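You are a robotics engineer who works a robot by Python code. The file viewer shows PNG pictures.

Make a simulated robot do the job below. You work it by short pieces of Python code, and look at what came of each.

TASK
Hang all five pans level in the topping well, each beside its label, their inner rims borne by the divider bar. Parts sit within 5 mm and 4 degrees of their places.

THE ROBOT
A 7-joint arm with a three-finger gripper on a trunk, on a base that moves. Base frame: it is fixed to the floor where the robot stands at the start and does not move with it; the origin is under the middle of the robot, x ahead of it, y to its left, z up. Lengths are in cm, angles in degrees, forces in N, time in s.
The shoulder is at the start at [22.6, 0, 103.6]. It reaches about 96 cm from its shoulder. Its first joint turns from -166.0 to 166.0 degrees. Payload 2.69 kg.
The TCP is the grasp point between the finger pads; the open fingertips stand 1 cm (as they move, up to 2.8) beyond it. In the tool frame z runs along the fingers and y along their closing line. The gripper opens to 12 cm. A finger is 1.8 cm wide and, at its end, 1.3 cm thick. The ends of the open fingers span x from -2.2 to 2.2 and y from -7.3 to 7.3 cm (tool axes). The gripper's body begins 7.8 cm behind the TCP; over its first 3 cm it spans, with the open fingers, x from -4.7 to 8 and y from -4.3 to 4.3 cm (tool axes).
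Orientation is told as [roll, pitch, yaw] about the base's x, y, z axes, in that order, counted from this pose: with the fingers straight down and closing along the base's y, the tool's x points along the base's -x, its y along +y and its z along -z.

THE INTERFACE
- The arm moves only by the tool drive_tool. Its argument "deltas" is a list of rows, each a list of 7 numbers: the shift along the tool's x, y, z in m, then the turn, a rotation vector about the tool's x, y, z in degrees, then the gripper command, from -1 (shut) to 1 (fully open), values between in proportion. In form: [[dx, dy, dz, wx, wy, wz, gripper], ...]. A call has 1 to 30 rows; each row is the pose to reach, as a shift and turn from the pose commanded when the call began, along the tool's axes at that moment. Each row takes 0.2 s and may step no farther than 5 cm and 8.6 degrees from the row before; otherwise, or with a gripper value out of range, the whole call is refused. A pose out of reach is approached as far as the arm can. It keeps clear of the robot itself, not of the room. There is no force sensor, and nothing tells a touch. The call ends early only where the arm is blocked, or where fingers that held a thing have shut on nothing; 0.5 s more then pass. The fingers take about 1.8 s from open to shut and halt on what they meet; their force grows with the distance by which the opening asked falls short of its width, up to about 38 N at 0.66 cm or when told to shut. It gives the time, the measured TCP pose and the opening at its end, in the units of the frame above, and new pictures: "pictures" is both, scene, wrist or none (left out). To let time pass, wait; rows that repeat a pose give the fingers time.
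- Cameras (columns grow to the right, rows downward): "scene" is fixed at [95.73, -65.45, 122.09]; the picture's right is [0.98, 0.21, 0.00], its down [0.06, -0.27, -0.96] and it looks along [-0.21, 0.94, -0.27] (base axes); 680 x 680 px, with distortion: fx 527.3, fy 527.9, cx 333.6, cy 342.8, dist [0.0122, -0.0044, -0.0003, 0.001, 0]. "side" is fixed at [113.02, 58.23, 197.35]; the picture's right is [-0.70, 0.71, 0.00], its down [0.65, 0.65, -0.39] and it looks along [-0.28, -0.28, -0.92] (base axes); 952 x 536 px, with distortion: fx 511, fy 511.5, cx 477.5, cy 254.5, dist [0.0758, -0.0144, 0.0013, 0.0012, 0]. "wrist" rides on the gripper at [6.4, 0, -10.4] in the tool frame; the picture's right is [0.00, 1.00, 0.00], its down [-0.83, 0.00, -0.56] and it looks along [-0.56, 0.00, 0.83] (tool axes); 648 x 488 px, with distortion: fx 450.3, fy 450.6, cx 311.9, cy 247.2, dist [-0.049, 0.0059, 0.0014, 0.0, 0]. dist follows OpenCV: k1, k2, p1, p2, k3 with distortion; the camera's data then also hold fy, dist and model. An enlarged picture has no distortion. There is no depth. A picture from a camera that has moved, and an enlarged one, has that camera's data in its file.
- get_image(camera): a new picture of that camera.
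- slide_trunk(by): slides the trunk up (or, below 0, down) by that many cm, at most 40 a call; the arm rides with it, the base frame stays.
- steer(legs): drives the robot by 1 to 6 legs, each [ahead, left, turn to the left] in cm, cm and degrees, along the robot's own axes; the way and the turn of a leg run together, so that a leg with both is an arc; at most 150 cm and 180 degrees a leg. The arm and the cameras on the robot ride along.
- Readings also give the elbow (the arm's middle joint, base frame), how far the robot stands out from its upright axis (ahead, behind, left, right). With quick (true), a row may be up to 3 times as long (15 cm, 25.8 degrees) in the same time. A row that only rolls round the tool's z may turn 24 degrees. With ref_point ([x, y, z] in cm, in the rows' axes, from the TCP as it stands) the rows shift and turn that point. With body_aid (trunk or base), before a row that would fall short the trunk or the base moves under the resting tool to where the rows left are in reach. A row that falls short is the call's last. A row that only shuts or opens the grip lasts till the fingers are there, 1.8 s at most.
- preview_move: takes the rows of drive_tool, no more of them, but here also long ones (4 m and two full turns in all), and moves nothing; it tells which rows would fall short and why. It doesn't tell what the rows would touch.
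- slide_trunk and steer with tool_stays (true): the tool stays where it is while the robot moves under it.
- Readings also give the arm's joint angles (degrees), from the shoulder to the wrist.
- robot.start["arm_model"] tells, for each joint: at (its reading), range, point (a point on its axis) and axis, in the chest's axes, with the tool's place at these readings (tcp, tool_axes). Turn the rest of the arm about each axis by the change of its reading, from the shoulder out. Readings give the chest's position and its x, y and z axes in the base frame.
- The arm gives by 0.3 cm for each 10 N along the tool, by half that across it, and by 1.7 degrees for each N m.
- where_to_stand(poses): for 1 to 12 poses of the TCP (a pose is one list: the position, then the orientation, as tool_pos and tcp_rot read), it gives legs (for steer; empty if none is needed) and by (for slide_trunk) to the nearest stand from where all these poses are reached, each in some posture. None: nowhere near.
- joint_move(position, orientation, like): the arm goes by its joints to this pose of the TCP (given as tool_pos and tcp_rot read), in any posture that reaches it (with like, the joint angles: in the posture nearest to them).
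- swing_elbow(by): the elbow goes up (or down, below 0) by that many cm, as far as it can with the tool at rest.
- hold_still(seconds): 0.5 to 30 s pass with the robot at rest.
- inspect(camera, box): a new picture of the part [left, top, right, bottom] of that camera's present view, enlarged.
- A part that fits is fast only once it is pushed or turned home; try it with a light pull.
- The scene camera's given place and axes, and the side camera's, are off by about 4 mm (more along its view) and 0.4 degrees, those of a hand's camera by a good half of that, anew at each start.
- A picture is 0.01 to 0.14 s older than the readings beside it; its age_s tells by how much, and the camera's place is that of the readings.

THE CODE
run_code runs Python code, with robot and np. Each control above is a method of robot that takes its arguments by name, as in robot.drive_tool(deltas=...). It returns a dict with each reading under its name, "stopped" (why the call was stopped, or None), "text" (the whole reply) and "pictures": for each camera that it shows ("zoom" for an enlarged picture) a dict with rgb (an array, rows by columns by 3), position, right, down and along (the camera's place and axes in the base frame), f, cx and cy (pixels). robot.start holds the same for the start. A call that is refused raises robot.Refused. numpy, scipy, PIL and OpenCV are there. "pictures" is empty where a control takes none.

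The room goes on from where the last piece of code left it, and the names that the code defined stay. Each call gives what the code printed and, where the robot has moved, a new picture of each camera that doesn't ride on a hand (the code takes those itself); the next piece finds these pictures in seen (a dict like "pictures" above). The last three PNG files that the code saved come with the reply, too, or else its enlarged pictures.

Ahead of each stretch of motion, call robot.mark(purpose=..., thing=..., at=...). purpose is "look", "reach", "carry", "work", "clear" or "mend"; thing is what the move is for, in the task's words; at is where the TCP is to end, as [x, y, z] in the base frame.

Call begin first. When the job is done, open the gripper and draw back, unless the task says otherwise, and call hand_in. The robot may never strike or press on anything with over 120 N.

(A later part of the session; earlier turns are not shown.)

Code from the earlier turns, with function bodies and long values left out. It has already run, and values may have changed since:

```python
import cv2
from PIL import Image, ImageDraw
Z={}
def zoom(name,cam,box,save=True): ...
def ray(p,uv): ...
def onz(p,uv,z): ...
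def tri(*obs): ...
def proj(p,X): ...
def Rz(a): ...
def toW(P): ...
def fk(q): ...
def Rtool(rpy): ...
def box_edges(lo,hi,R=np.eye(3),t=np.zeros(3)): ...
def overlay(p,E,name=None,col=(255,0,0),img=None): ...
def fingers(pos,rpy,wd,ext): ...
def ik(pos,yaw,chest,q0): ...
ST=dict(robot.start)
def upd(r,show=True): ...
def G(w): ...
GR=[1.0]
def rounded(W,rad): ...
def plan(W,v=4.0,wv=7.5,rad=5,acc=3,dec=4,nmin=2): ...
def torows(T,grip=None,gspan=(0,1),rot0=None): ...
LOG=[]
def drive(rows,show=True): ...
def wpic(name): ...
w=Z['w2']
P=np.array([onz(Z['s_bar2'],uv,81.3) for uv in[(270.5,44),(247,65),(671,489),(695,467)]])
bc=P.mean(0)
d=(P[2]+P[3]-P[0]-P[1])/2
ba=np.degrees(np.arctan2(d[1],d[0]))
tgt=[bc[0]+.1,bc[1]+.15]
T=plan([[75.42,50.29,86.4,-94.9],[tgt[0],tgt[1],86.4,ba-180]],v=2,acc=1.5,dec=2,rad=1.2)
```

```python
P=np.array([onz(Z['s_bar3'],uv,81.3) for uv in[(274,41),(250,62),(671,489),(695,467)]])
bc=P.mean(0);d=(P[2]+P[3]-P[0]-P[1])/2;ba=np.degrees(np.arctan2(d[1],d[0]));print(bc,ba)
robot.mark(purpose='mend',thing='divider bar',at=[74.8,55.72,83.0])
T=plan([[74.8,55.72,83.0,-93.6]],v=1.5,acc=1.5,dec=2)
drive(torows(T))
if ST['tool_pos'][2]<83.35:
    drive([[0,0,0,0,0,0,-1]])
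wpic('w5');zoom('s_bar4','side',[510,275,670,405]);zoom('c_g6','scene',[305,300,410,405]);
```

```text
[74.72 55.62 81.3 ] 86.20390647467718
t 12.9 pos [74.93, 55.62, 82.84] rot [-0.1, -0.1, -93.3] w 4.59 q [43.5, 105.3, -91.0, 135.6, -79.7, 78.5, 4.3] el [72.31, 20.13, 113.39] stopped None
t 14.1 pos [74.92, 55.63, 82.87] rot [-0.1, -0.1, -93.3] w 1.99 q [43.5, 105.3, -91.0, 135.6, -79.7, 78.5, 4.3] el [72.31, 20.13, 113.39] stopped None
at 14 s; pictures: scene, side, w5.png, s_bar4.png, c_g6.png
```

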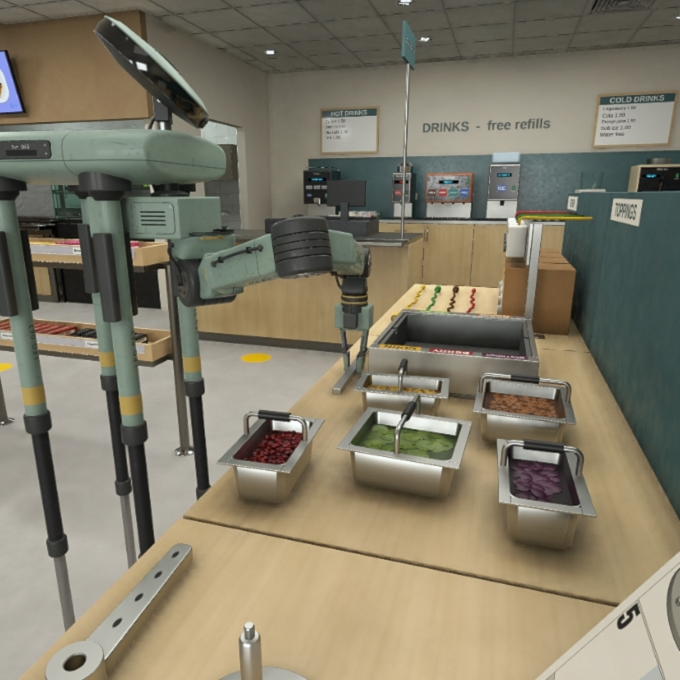

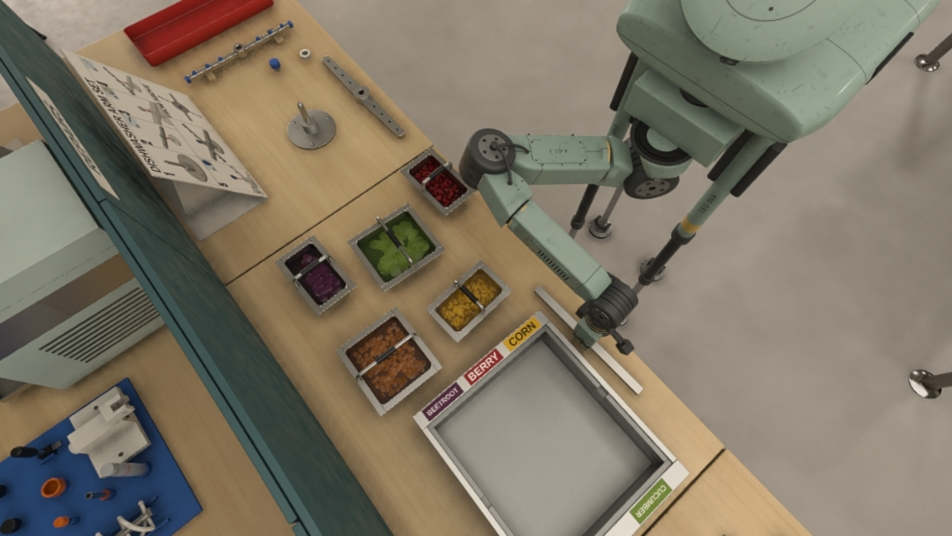

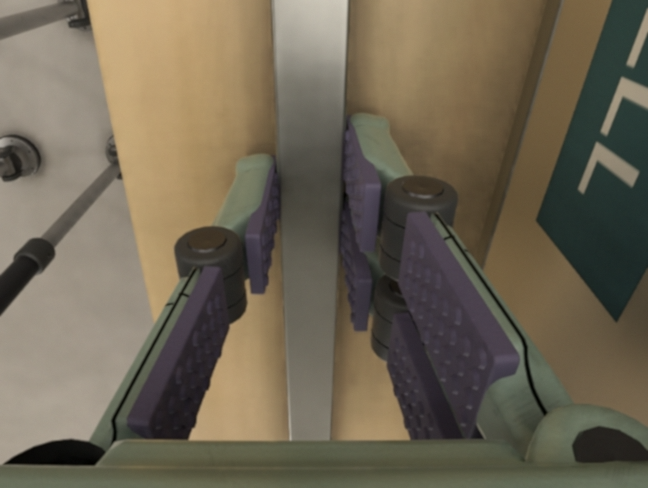

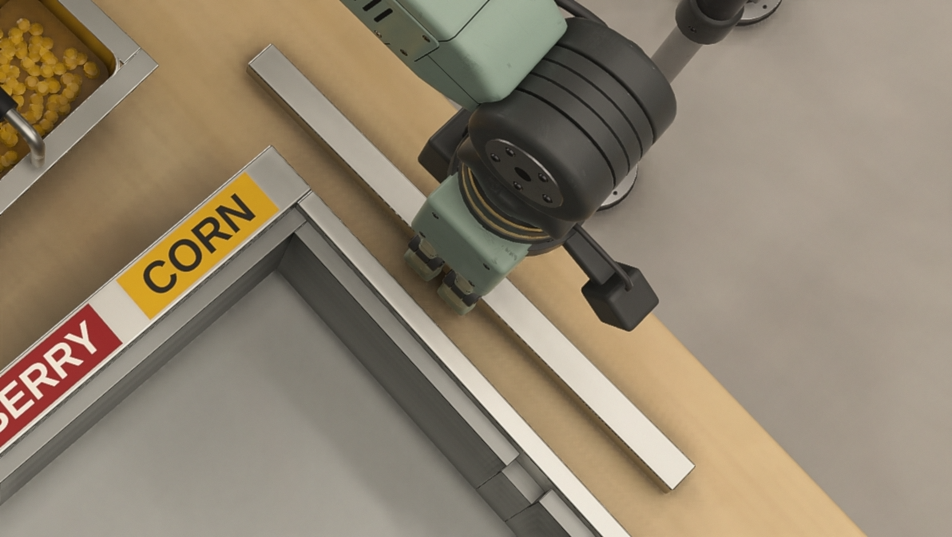

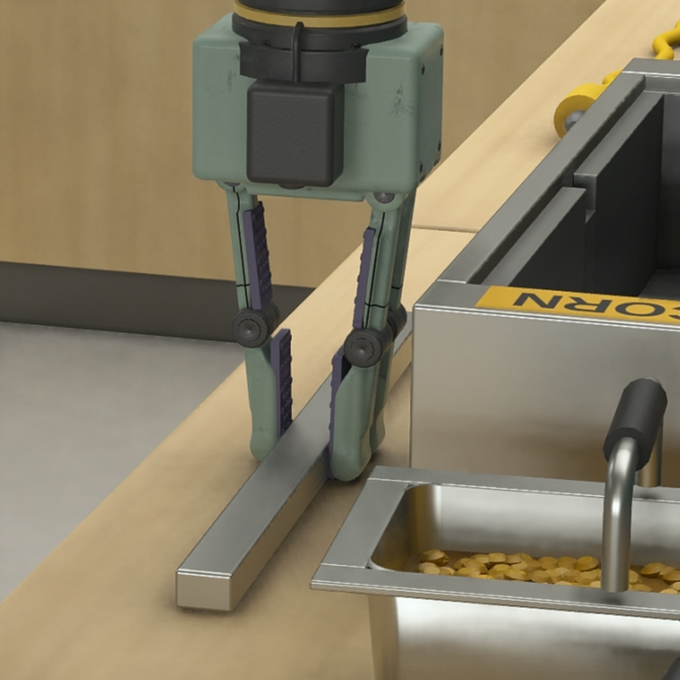

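```python
robot.mark(purpose='carry',thing='divider bar',at=[99.3,63.83,90.4])
T=plan([[74.92,55.63,96.5,-93.3],[99.3,63.83,96.5,-185.35],[99.3,63.83,93.2,-185.35]],v=3.2,wv=7,rad=[(3,3),(3,2.5)])
rows=torows(T);print(len(rows));print(robot.preview_move(deltas=rows)['text'])
drive(rows)
wpic('w6');zoom('s_h1','side',[550,350,650,410]);zoom('s_h2','side',[435,470,535,530]);
```

```text
21
every row is in reach
t 18.8 pos [99.09, 63.94, 93.25] rot [0.2, 0.3, 174.7] w 1.99 q [17.7, 108.3, -92.6, 77.7, -71.9, 91.4, 65.4] el [78.12, 34.36, 114.93] stopped None
at 19 s; pictures: scene, side, w6.png, s_h1.png, s_h2.png
```

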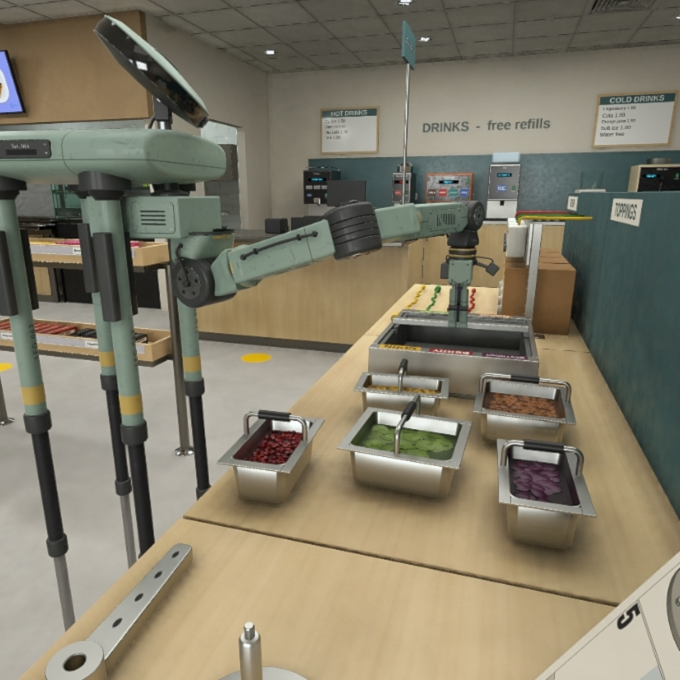

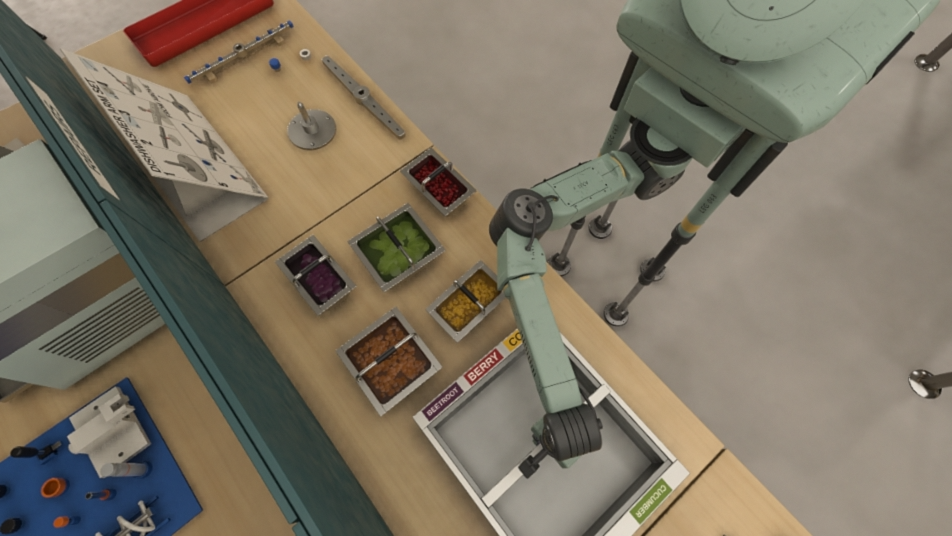

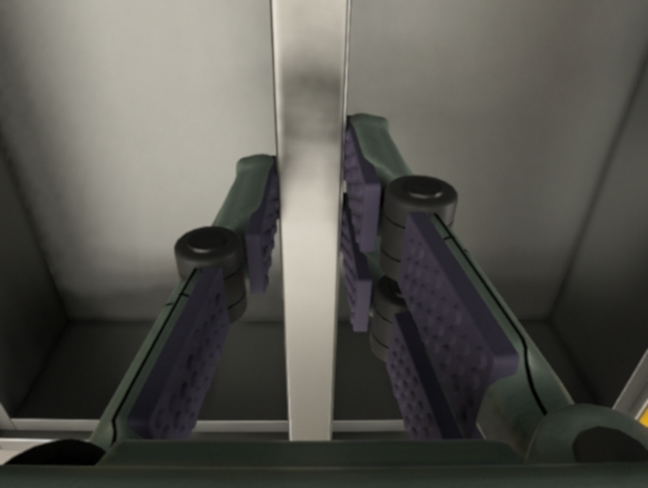

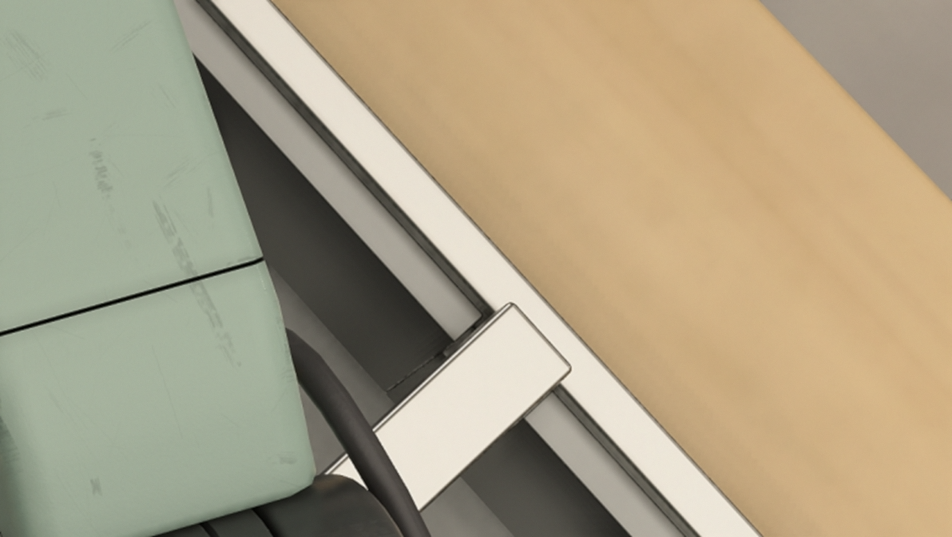

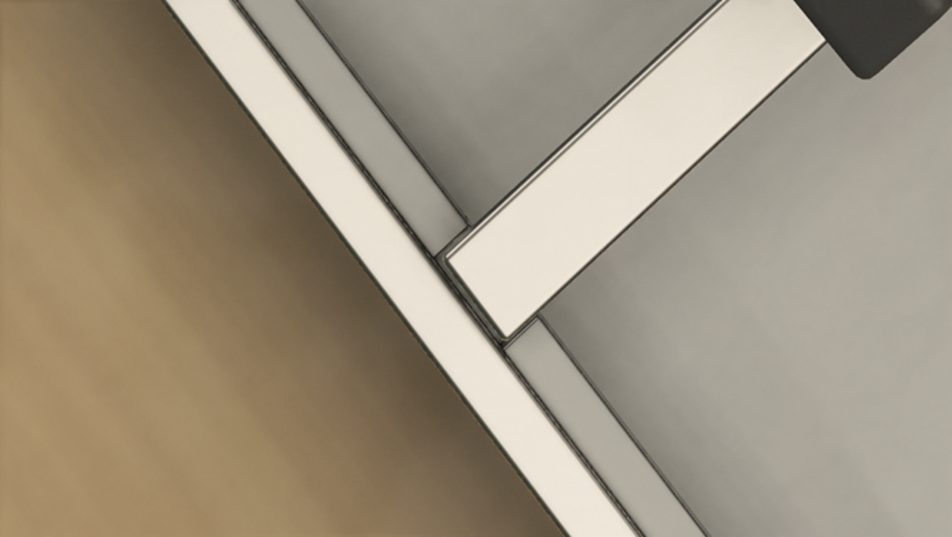

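```python
WC=np.array([99.25,63.83,0]);WY=-5.38;ZT=89.55;ZL=88.92
def toW(P):return Rz(-WY)@(np.array(P)-WC)
def frW(P):return Rz(WY)@np.array(P,float)+WC
def rect(p,z,xr,yr,s=60,C=None,yaw=None,grid=True,step=1):
    C=WC if C is None else np.array([C[0],C[1],0]);yaw=WY if yaw is None else yaw
    xs=np.arange(xr[0],xr[1],1/s);ys=np.arange(yr[1],yr[0],-1/s)
    X,Y=np.meshgrid(xs,ys);P=np.c_[X.ravel(),Y.ravel(),np.full(X.size,z)]@Rz(yaw).T+C
    q=proj(p,P).astype(np.float32)
    im=cv2.remap(p['rgb'],q[:,0].reshape(X.shape),q[:,1].reshape(X.shape),cv2.INTER_CUBIC)
    if grid:
        for x in np.arange(np.ceil(xr[0]),xr[1],step):
            u=int(round((x-xr[0])*s));cv2.line(im,(u,0),(u,8),(255,0,0),1);cv2.putText(im,'%g'%x,(u+2,20),0,.38,(255,0,0),1)
        for y in np.arange(np.ceil(yr[0]),yr[1],step):
            v=int(round((yr[1]-y)*s));cv2.line(im,(0,v),(8,v),(255,0,0),1);cv2.putText(im,'%g'%y,(10,v+4),0,.38,(255,0,0),1)
    return im
zb=91.73
a=np.hstack([rect(Z['s_n1'],ZL,(-18,-14),(-2,2),100),rect(Z['s_n2'],ZL,(14,18),(-2,2),100)])
b=np.hstack([rect(Z['s_h1'],zb,(-18,-14),(-2,2),100),rect(Z['s_h2'],zb,(14,18),(-2,2),100)])
zoom('c_h1','scene',[365,295,435,365]);zoom('c_h2','scene',[480,295,550,365])
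Image.fromarray(np.vstack([a,b])).save('o1.png')
```

```text
at 19 s; pictures: c_h1.png, c_h2.png, o1.png
```

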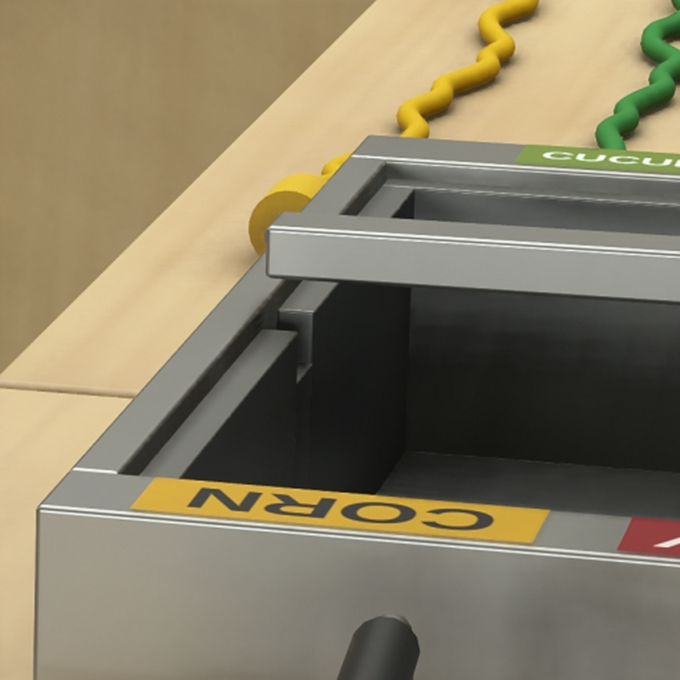

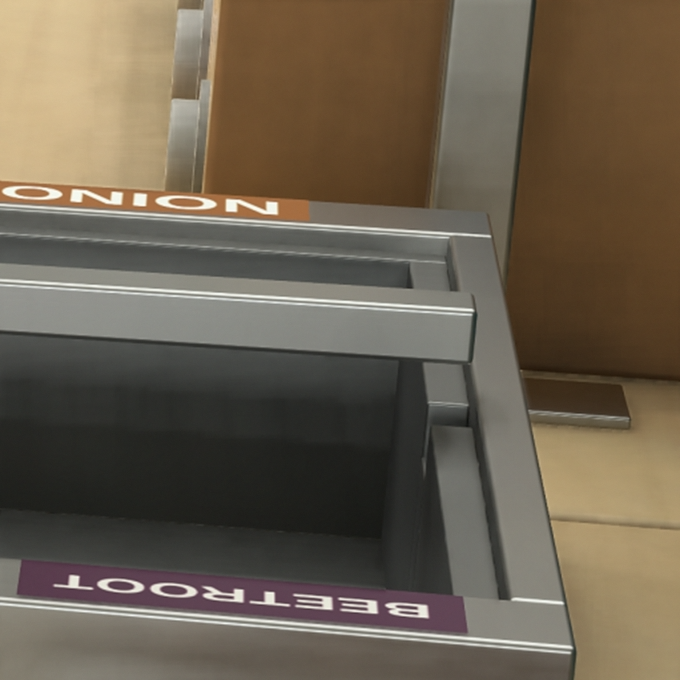

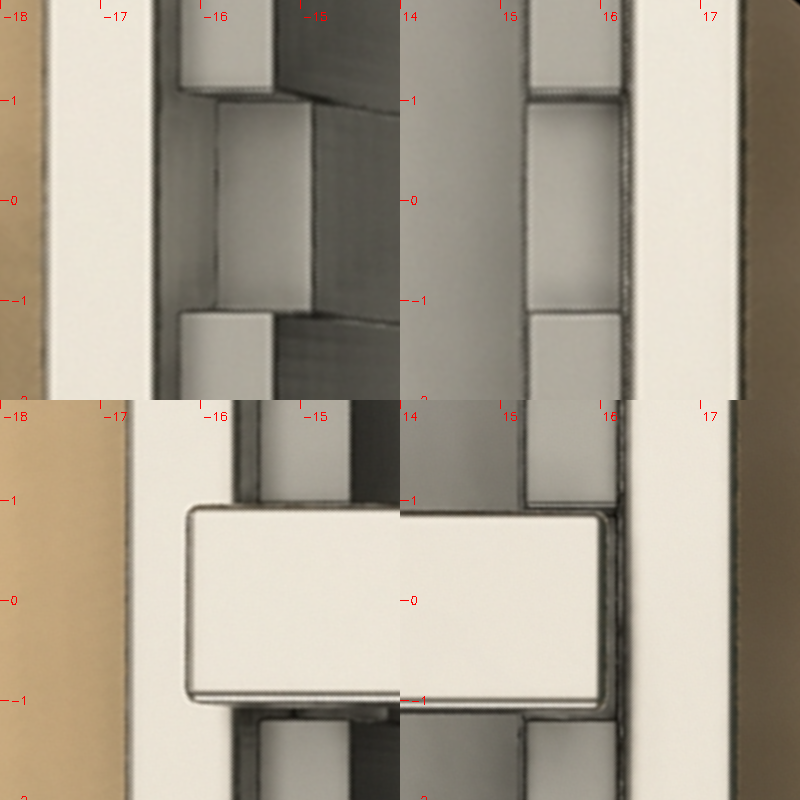

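```python
def onWy(p,uv,y):
    o,d=ray(p,uv);o=toW(o);d=Rz(-WY)@d;return o+d*(y-o[1])/d[1]
print('bar L top',onWy(Z['c_h1'],(267,229),-1.02),'bot',onWy(Z['c_h1'],(267,277),-1.02),'ledge',onWy(Z['c_h1'],(297,332),-1.1),onWy(Z['c_h1'],(263,329),-1.1))
print('bar R top',onWy(Z['c_h2'],(477,311),-1.1),'bot',onWy(Z['c_h2'],(473,362),-1.1),'ledge',onWy(Z['c_h2'],(431,425),-1.1),onWy(Z['c_h2'],(471,428),-1.1))
```

```text
bar L top [-16.65  -1.02  91.71] bot [-16.61  -1.02  90.44] ledge [-15.76  -1.1   89.04] [-16.66  -1.1   89.06]
bar R top [15.69 -1.1  92.01] bot [15.72 -1.1  90.74] ledge [14.92 -1.1  89.1 ] [15.83 -1.1  89.1 ]
at 19 s; pictures: none, as the robot has not moved
```

```python
def fine(dW,rotW=(0,0,0),n=4,lead=2,grip=None):
    Rs=Rtool([0,0,ST['tcp_rot'][2]]);rows=[]
    for i in range(1,n+1):
        a=min(1,i/lead);u=i/n;b=u*u*(3-2*u)
        d=Rz(WY)@np.array([dW[0]*a,dW[1]*a,dW[2]*b]);w=Rz(WY)@np.array(rotW,float)*a
        rows.append([float(x) for x in(*(Rs.T@d/100),*(Rs.T@w),GR[0] if grip is None else grip)])
    return drive(rows)
fine((0.09,0.06,-1.2),(0,0.4,0.1))
def barcheck(zb,tag):
    zoom('s_h1'+tag,'side',[550,350,650,410],0);zoom('s_h2'+tag,'side',[435,470,535,530],0)
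    b=np.hstack([rect(Z['s_h1'+tag],zb,(-18,-14),(-2,2),100),rect(Z['s_h2'+tag],zb,(14,18),(-2,2),100)])
    zoom('c_h1'+tag,'scene',[365,295,435,365]);zoom('c_h2'+tag,'scene',[480,295,550,365])
    Image.fromarray(b).save('o1.png')
barcheck(90.52,'b')
```

```text
t 19.8 pos [99.33, 63.87, 92.12] rot [-0.2, -0.3, 174.7] w 1.99 q [17.6, 107.2, -93.1, 77.3, -72.2, 90.8, 64.9] el [78.34, 34.44, 114.28] stopped None
at 20 s; pictures: scene, side, c_h1b.png, c_h2b.png, o1.png
```

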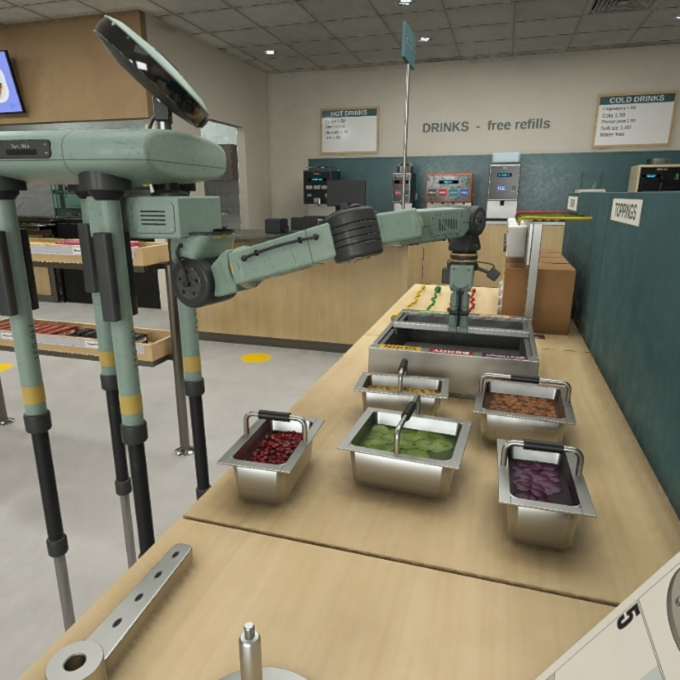

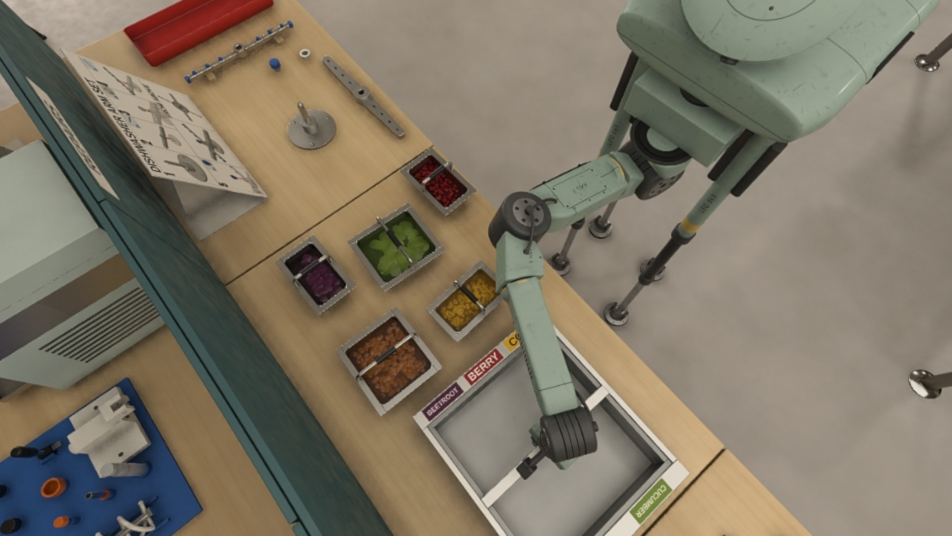

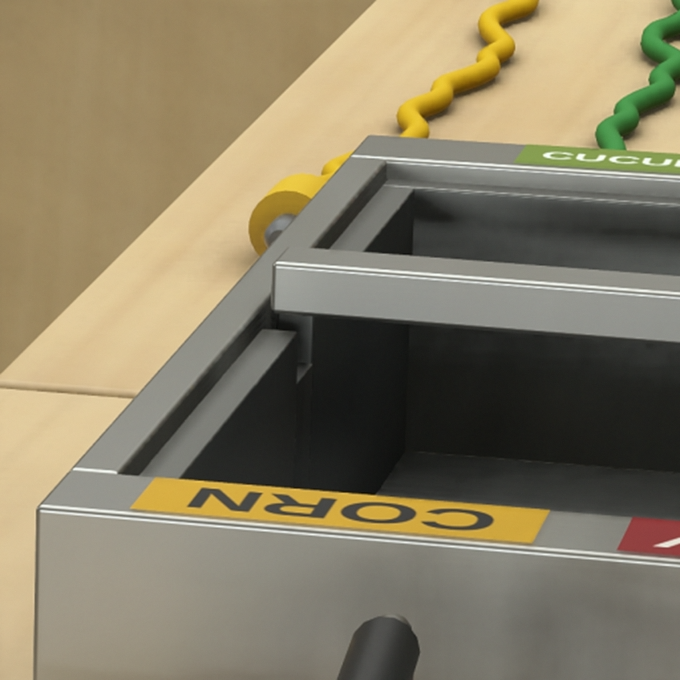

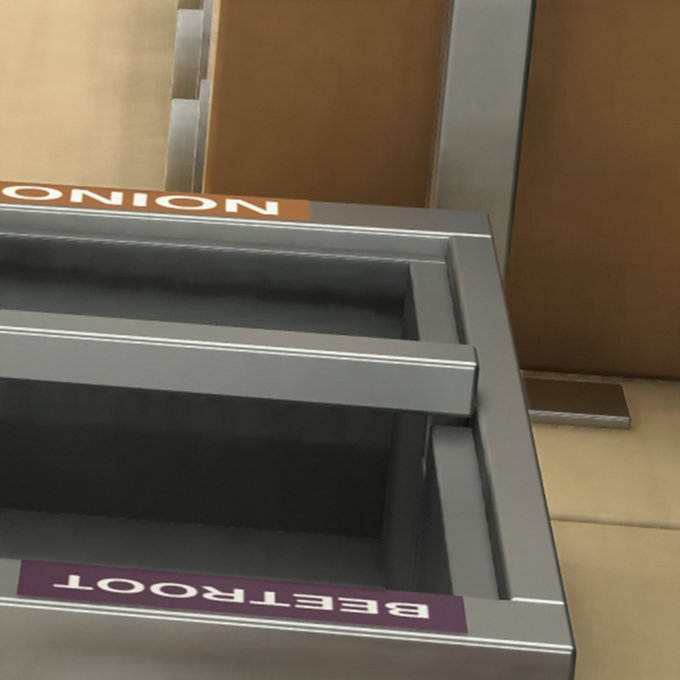

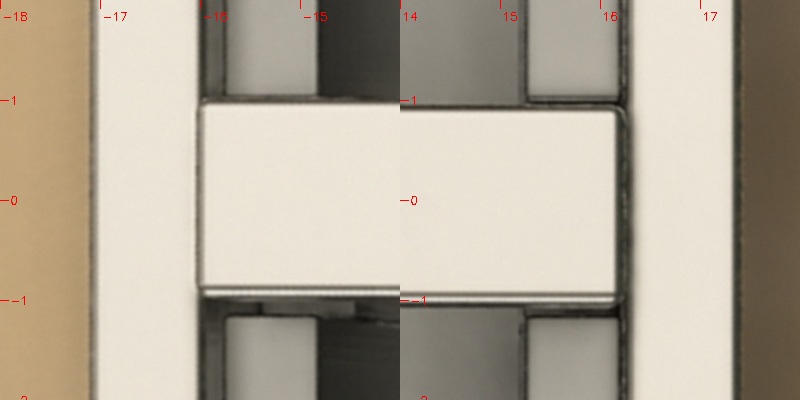

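```python
fine((-0.04,0.02,-1.72),(0,-0.1,0.05),n=5)
barcheck(88.9,'c')
```

```text
t 21.1 pos [99.32, 63.96, 90.47] rot [0.0, 0.1, 174.7] w 1.99 q [17.8, 106.1, -94.1, 78.5, -73.3, 89.2, 65.5] el [78.54, 33.96, 113.71] stopped None
at 21 s; pictures: scene, side, c_h1c.png, c_h2c.png, o1.png
```

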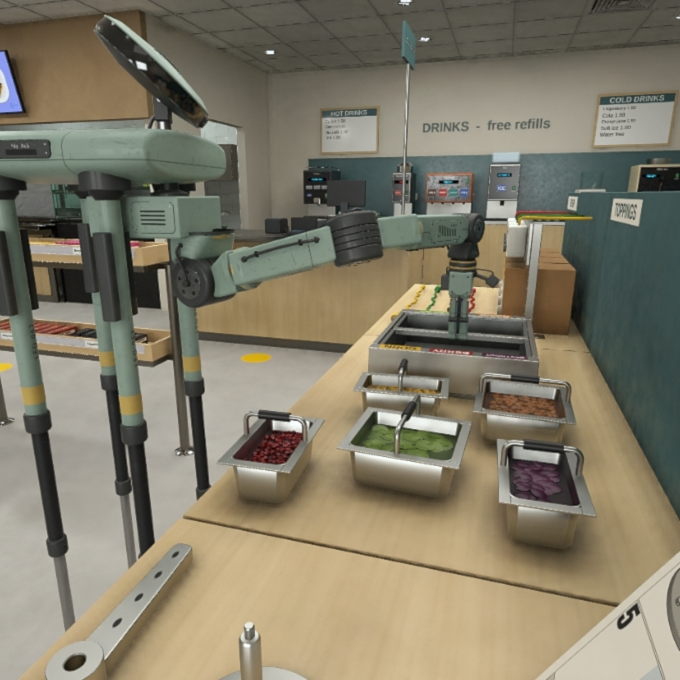

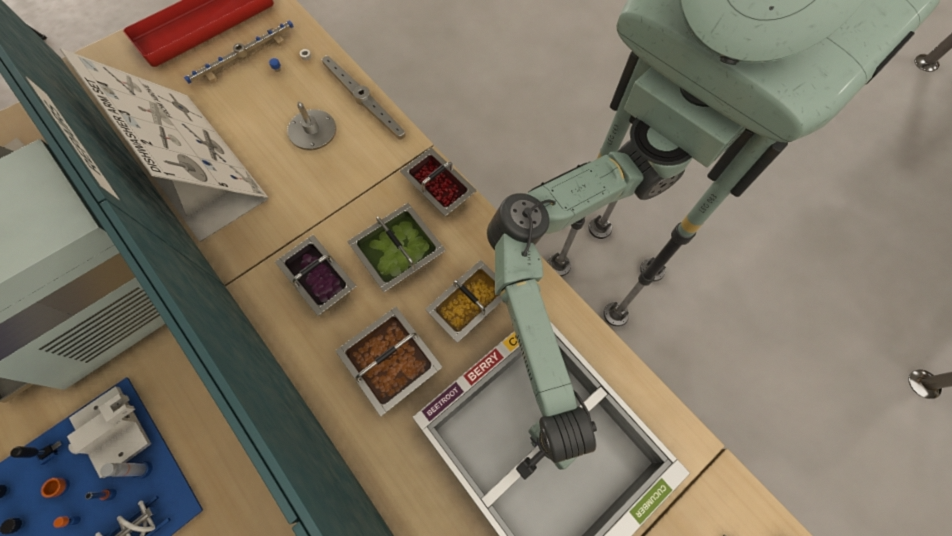

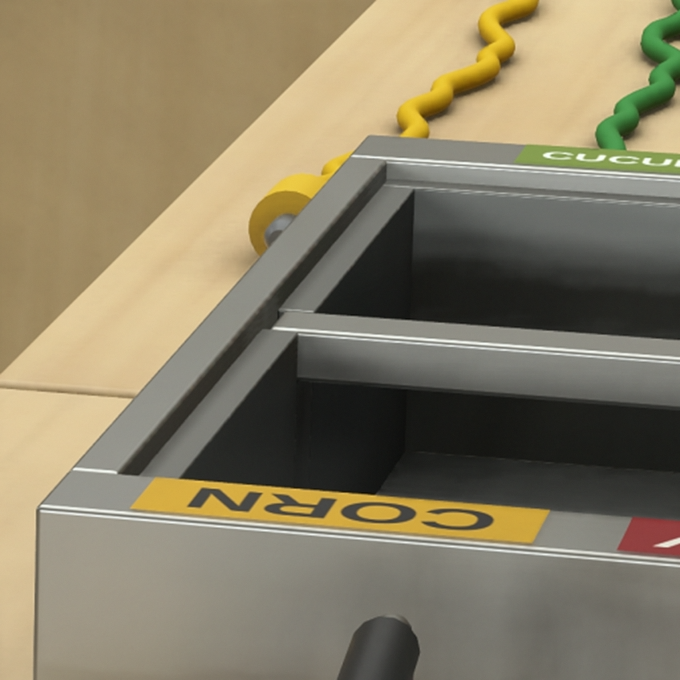

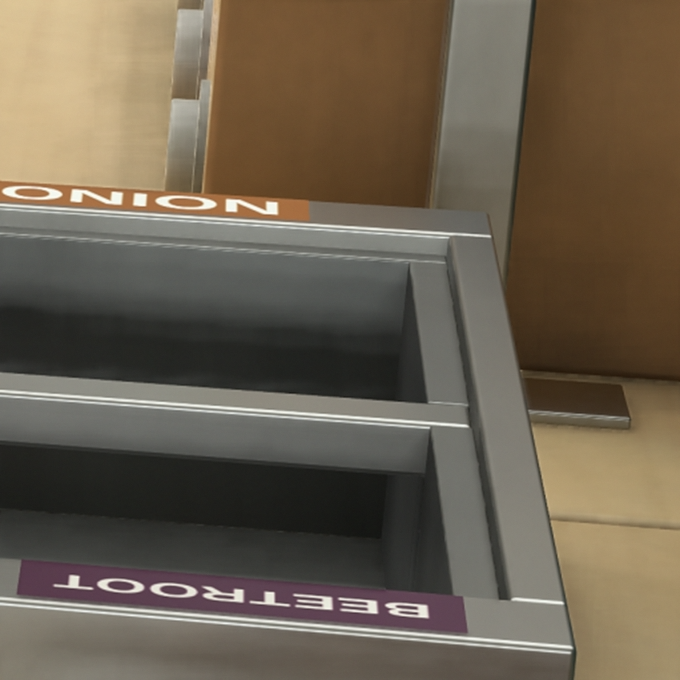

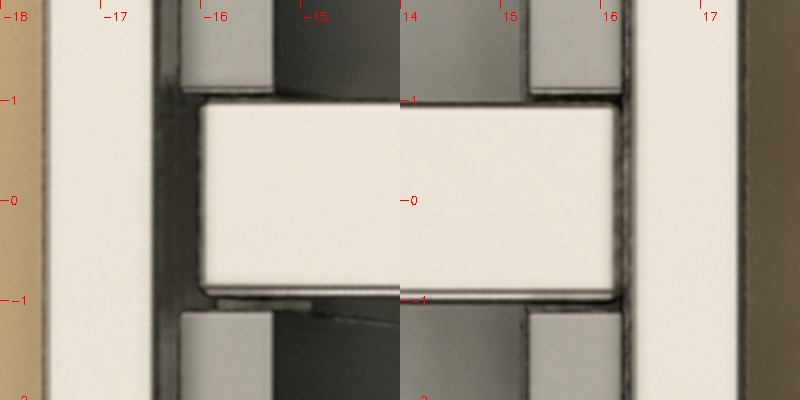

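```python
p=ST['tool_pos']
robot.mark(purpose='clear',thing='divider bar',at=[p[0],p[1],97.0])
drive([[0,0,0,0,0,0,G(4.8)]])
robot.mark(purpose='reach',thing='corn pan',at=[88.55,31.47,91.35])
T=plan([[p[0],p[1],97.5,-185.3],[88.55,31.47,97.5,-91.4],[88.55,31.47,94.8,-91.4]],v=4,wv=8.2,rad=[(4,4),(4,2.5)])
drive(torows(T))
wpic('w7');zoom('s_c1','side',[400,240,560,360]);zoom('s_w','side',[440,360,650,530]);
```

```text
t 21.8 pos [99.34, 63.93, 90.37] rot [0.2, -0.3, 174.7] w 4.76 q [17.6, 106.0, -94.2, 78.2, -73.2, 89.4, 65.4] el [78.87, 34.77, 113.39] stopped None
t 25.7 pos [88.66, 31.47, 94.91] rot [-0.1, 0.0, -91.3] w 4.76 q [69.5, 103.5, -77.2, 108.7, -72.8, 97.5, -46.6] el [59.81, 10.2, 112.54] stopped None
at 26 s; pictures: scene, side, w7.png, s_c1.png, s_w.png
```

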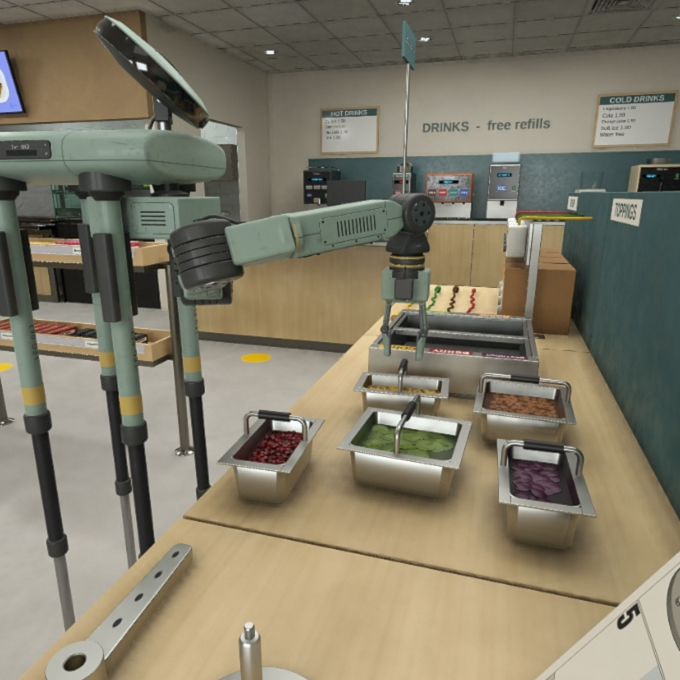

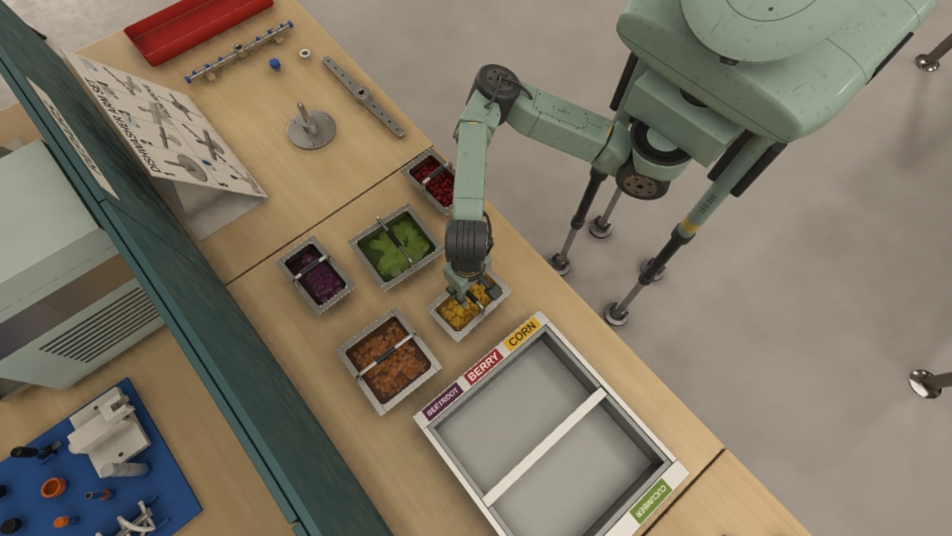

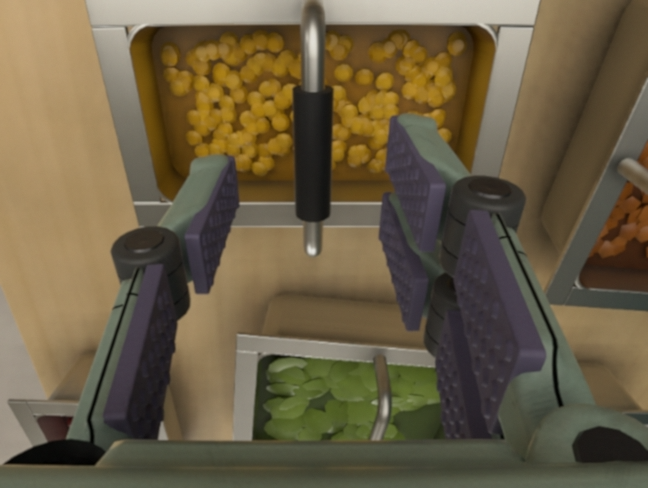

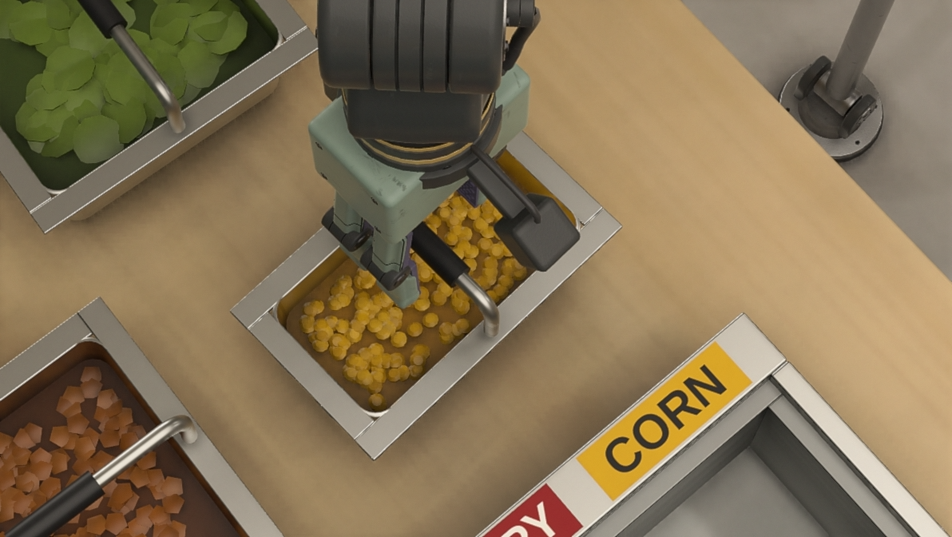

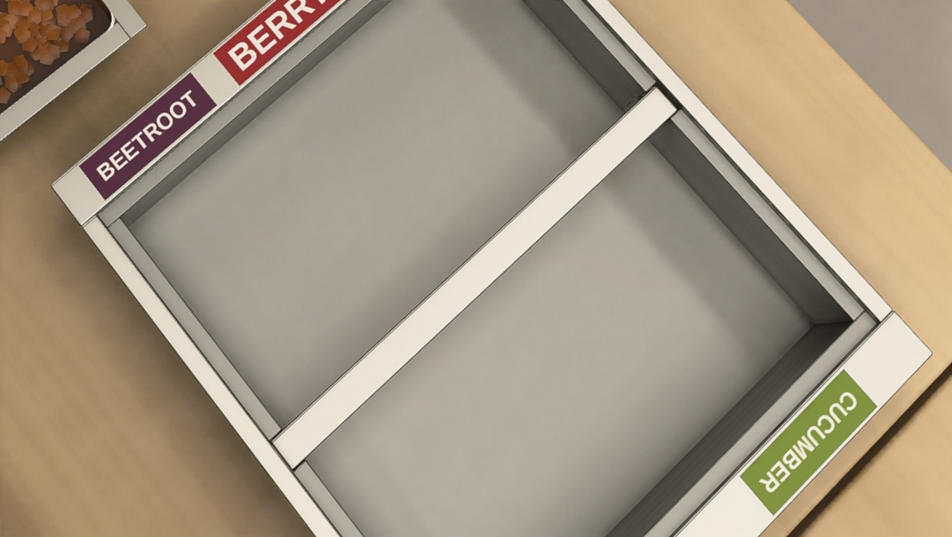

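```python
w=Z['w7']
for uv in[(313.5,90),(313,215)]:print(onz(w,uv,90.3))
for uv in[(138,227),(378,226)]:print(onz(w,uv,86.4))
T=plan([[88.62,31.47,91.35,-91.4]],v=1.8,acc=1.5,dec=2)
drive(torows(T))
def sleeve(w):
    g=w['rgb'].astype(float).max(2);m=(g[100:300,262:362]<60).astype(np.uint8)
    n,l,st,c=cv2.connectedComponentsWithStats(m)
    if n<2:return None
    i=1+st[1:,4].argmax();return c[i]+[262,100],st[i]
s=sleeve(wpic('w8'));print(s)
if s is not None and abs(s[0][0]-312)<14 and s[1][4]>4500 and abs(ST['tool_pos'][2]-91.35)<.4:
    drive([[0,0,0,0,0,0,-1]]);wpic('w9')
zoom('s_c2','side',[400,240,560,360]);
```

```text
[88.67 33.93 90.3 ]
[88.58 29.23 90.3 ]
[79.89 26.51 86.4 ]
[91.71 26.35 86.4 ]
t 26.9 pos [88.39, 31.5, 91.2] rot [-0.3, 0.0, -91.4] w 4.76 q [69.9, 101.0, -80.6, 111.2, -76.2, 94.7, -45.6] el [59.95, 9.53, 111.08] stopped None
(array([318.44, 201.54]), array([  32,    3,   50,  183, 6993], dtype=int32))
t 28.0 pos [88.43, 31.46, 91.18] rot [-0.3, 0.0, -91.4] w 1.31 q [69.9, 101.0, -80.6, 111.1, -76.2, 94.7, -45.7] el [60.04, 9.57, 110.98] stopped None
at 28 s; pictures: scene, side, w8.png, w9.png, s_c2.png
```

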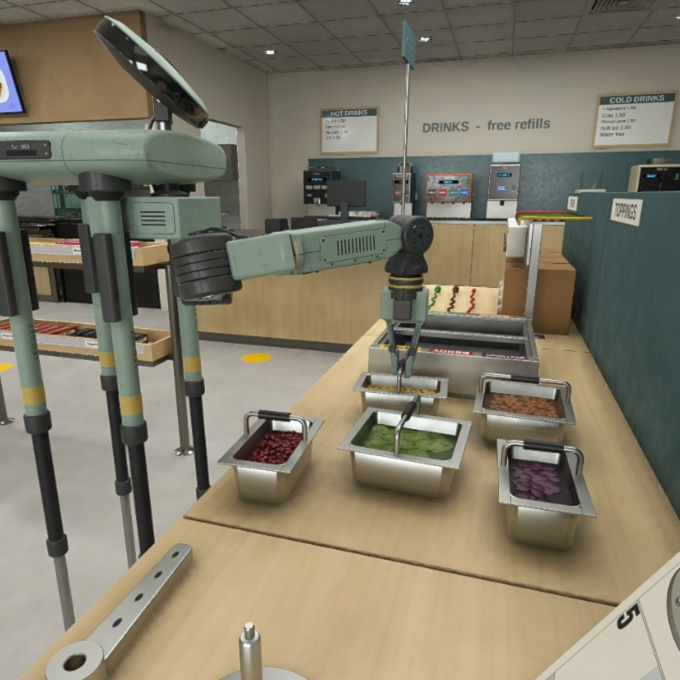

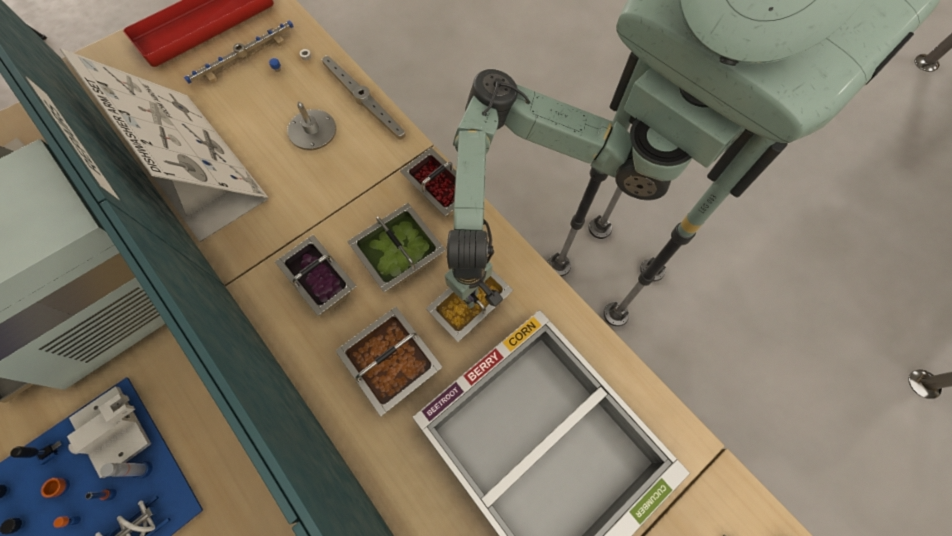

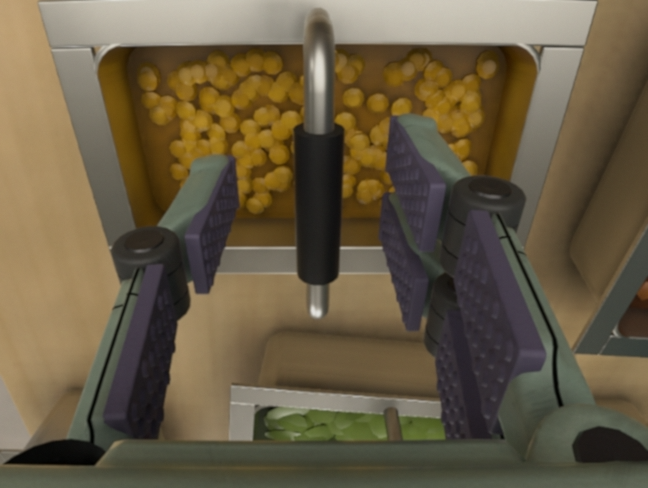

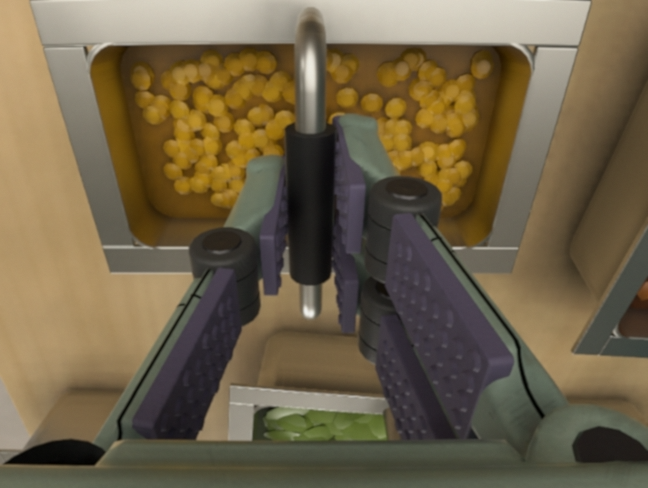

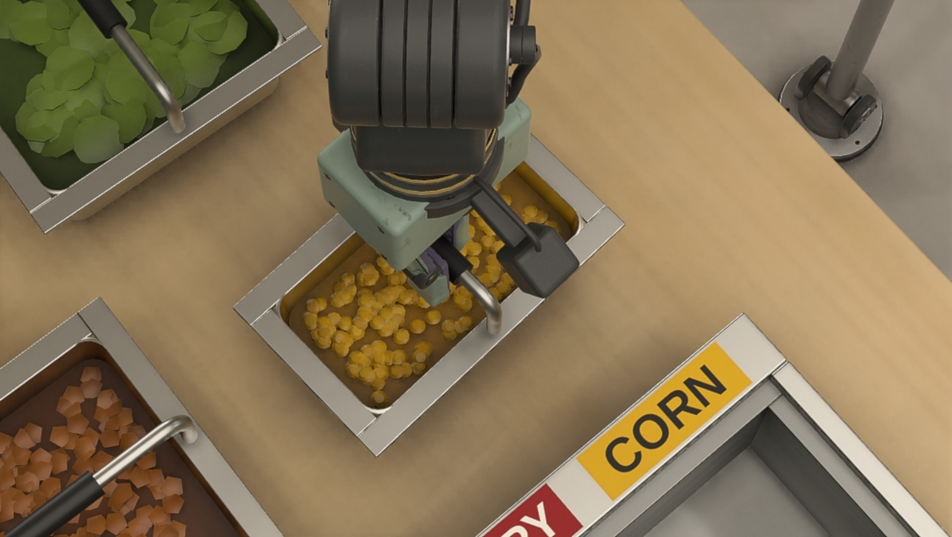

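```python
P=np.array([onz(Z['s_c2'],uv,86.4) for uv in[(233,307),(377,457),(625,223)]]);pc=(P[0]+P[2])/2;print('pan ctr',pc,ST['tool_pos'])
t=frW([-10.80,-8.82,0])+[0.02,0.08,0];print(t)
robot.mark(purpose='carry',thing='corn pan',at=[float(t[0]),float(t[1]),93.9])
p=ST['tool_pos']
T=plan([[p[0],p[1],103.5,-91.4],[t[0],t[1],103.5,-185.35],[t[0],t[1],100.0,-185.35]],v=3.0,wv=6.5,rad=[(3,3),(3,2.5)])
rows=torows(T);print(len(rows));print(robot.preview_move(deltas=rows)['text'])
drive(rows)
wpic('w10');zoom('s_c3','side',[470,300,630,430]);zoom('c_c3','scene',[355,265,465,375]);
```

```text
pan ctr [88.32 31.37 86.4 ] [88.43, 31.46, 91.18]
[87.69 56.14  0.  ]
22
every row is in reach
t 32.9 pos [87.76, 56.14, 100.08] rot [-0.2, -0.4, 174.7] w 1.31 q [38.6, 113.6, -77.9, 103.7, -63.7, 95.3, 74.4] el [72.26, 23.61, 118.94] stopped None
at 33 s; pictures: scene, side, w10.png, s_c3.png, c_c3.png
```

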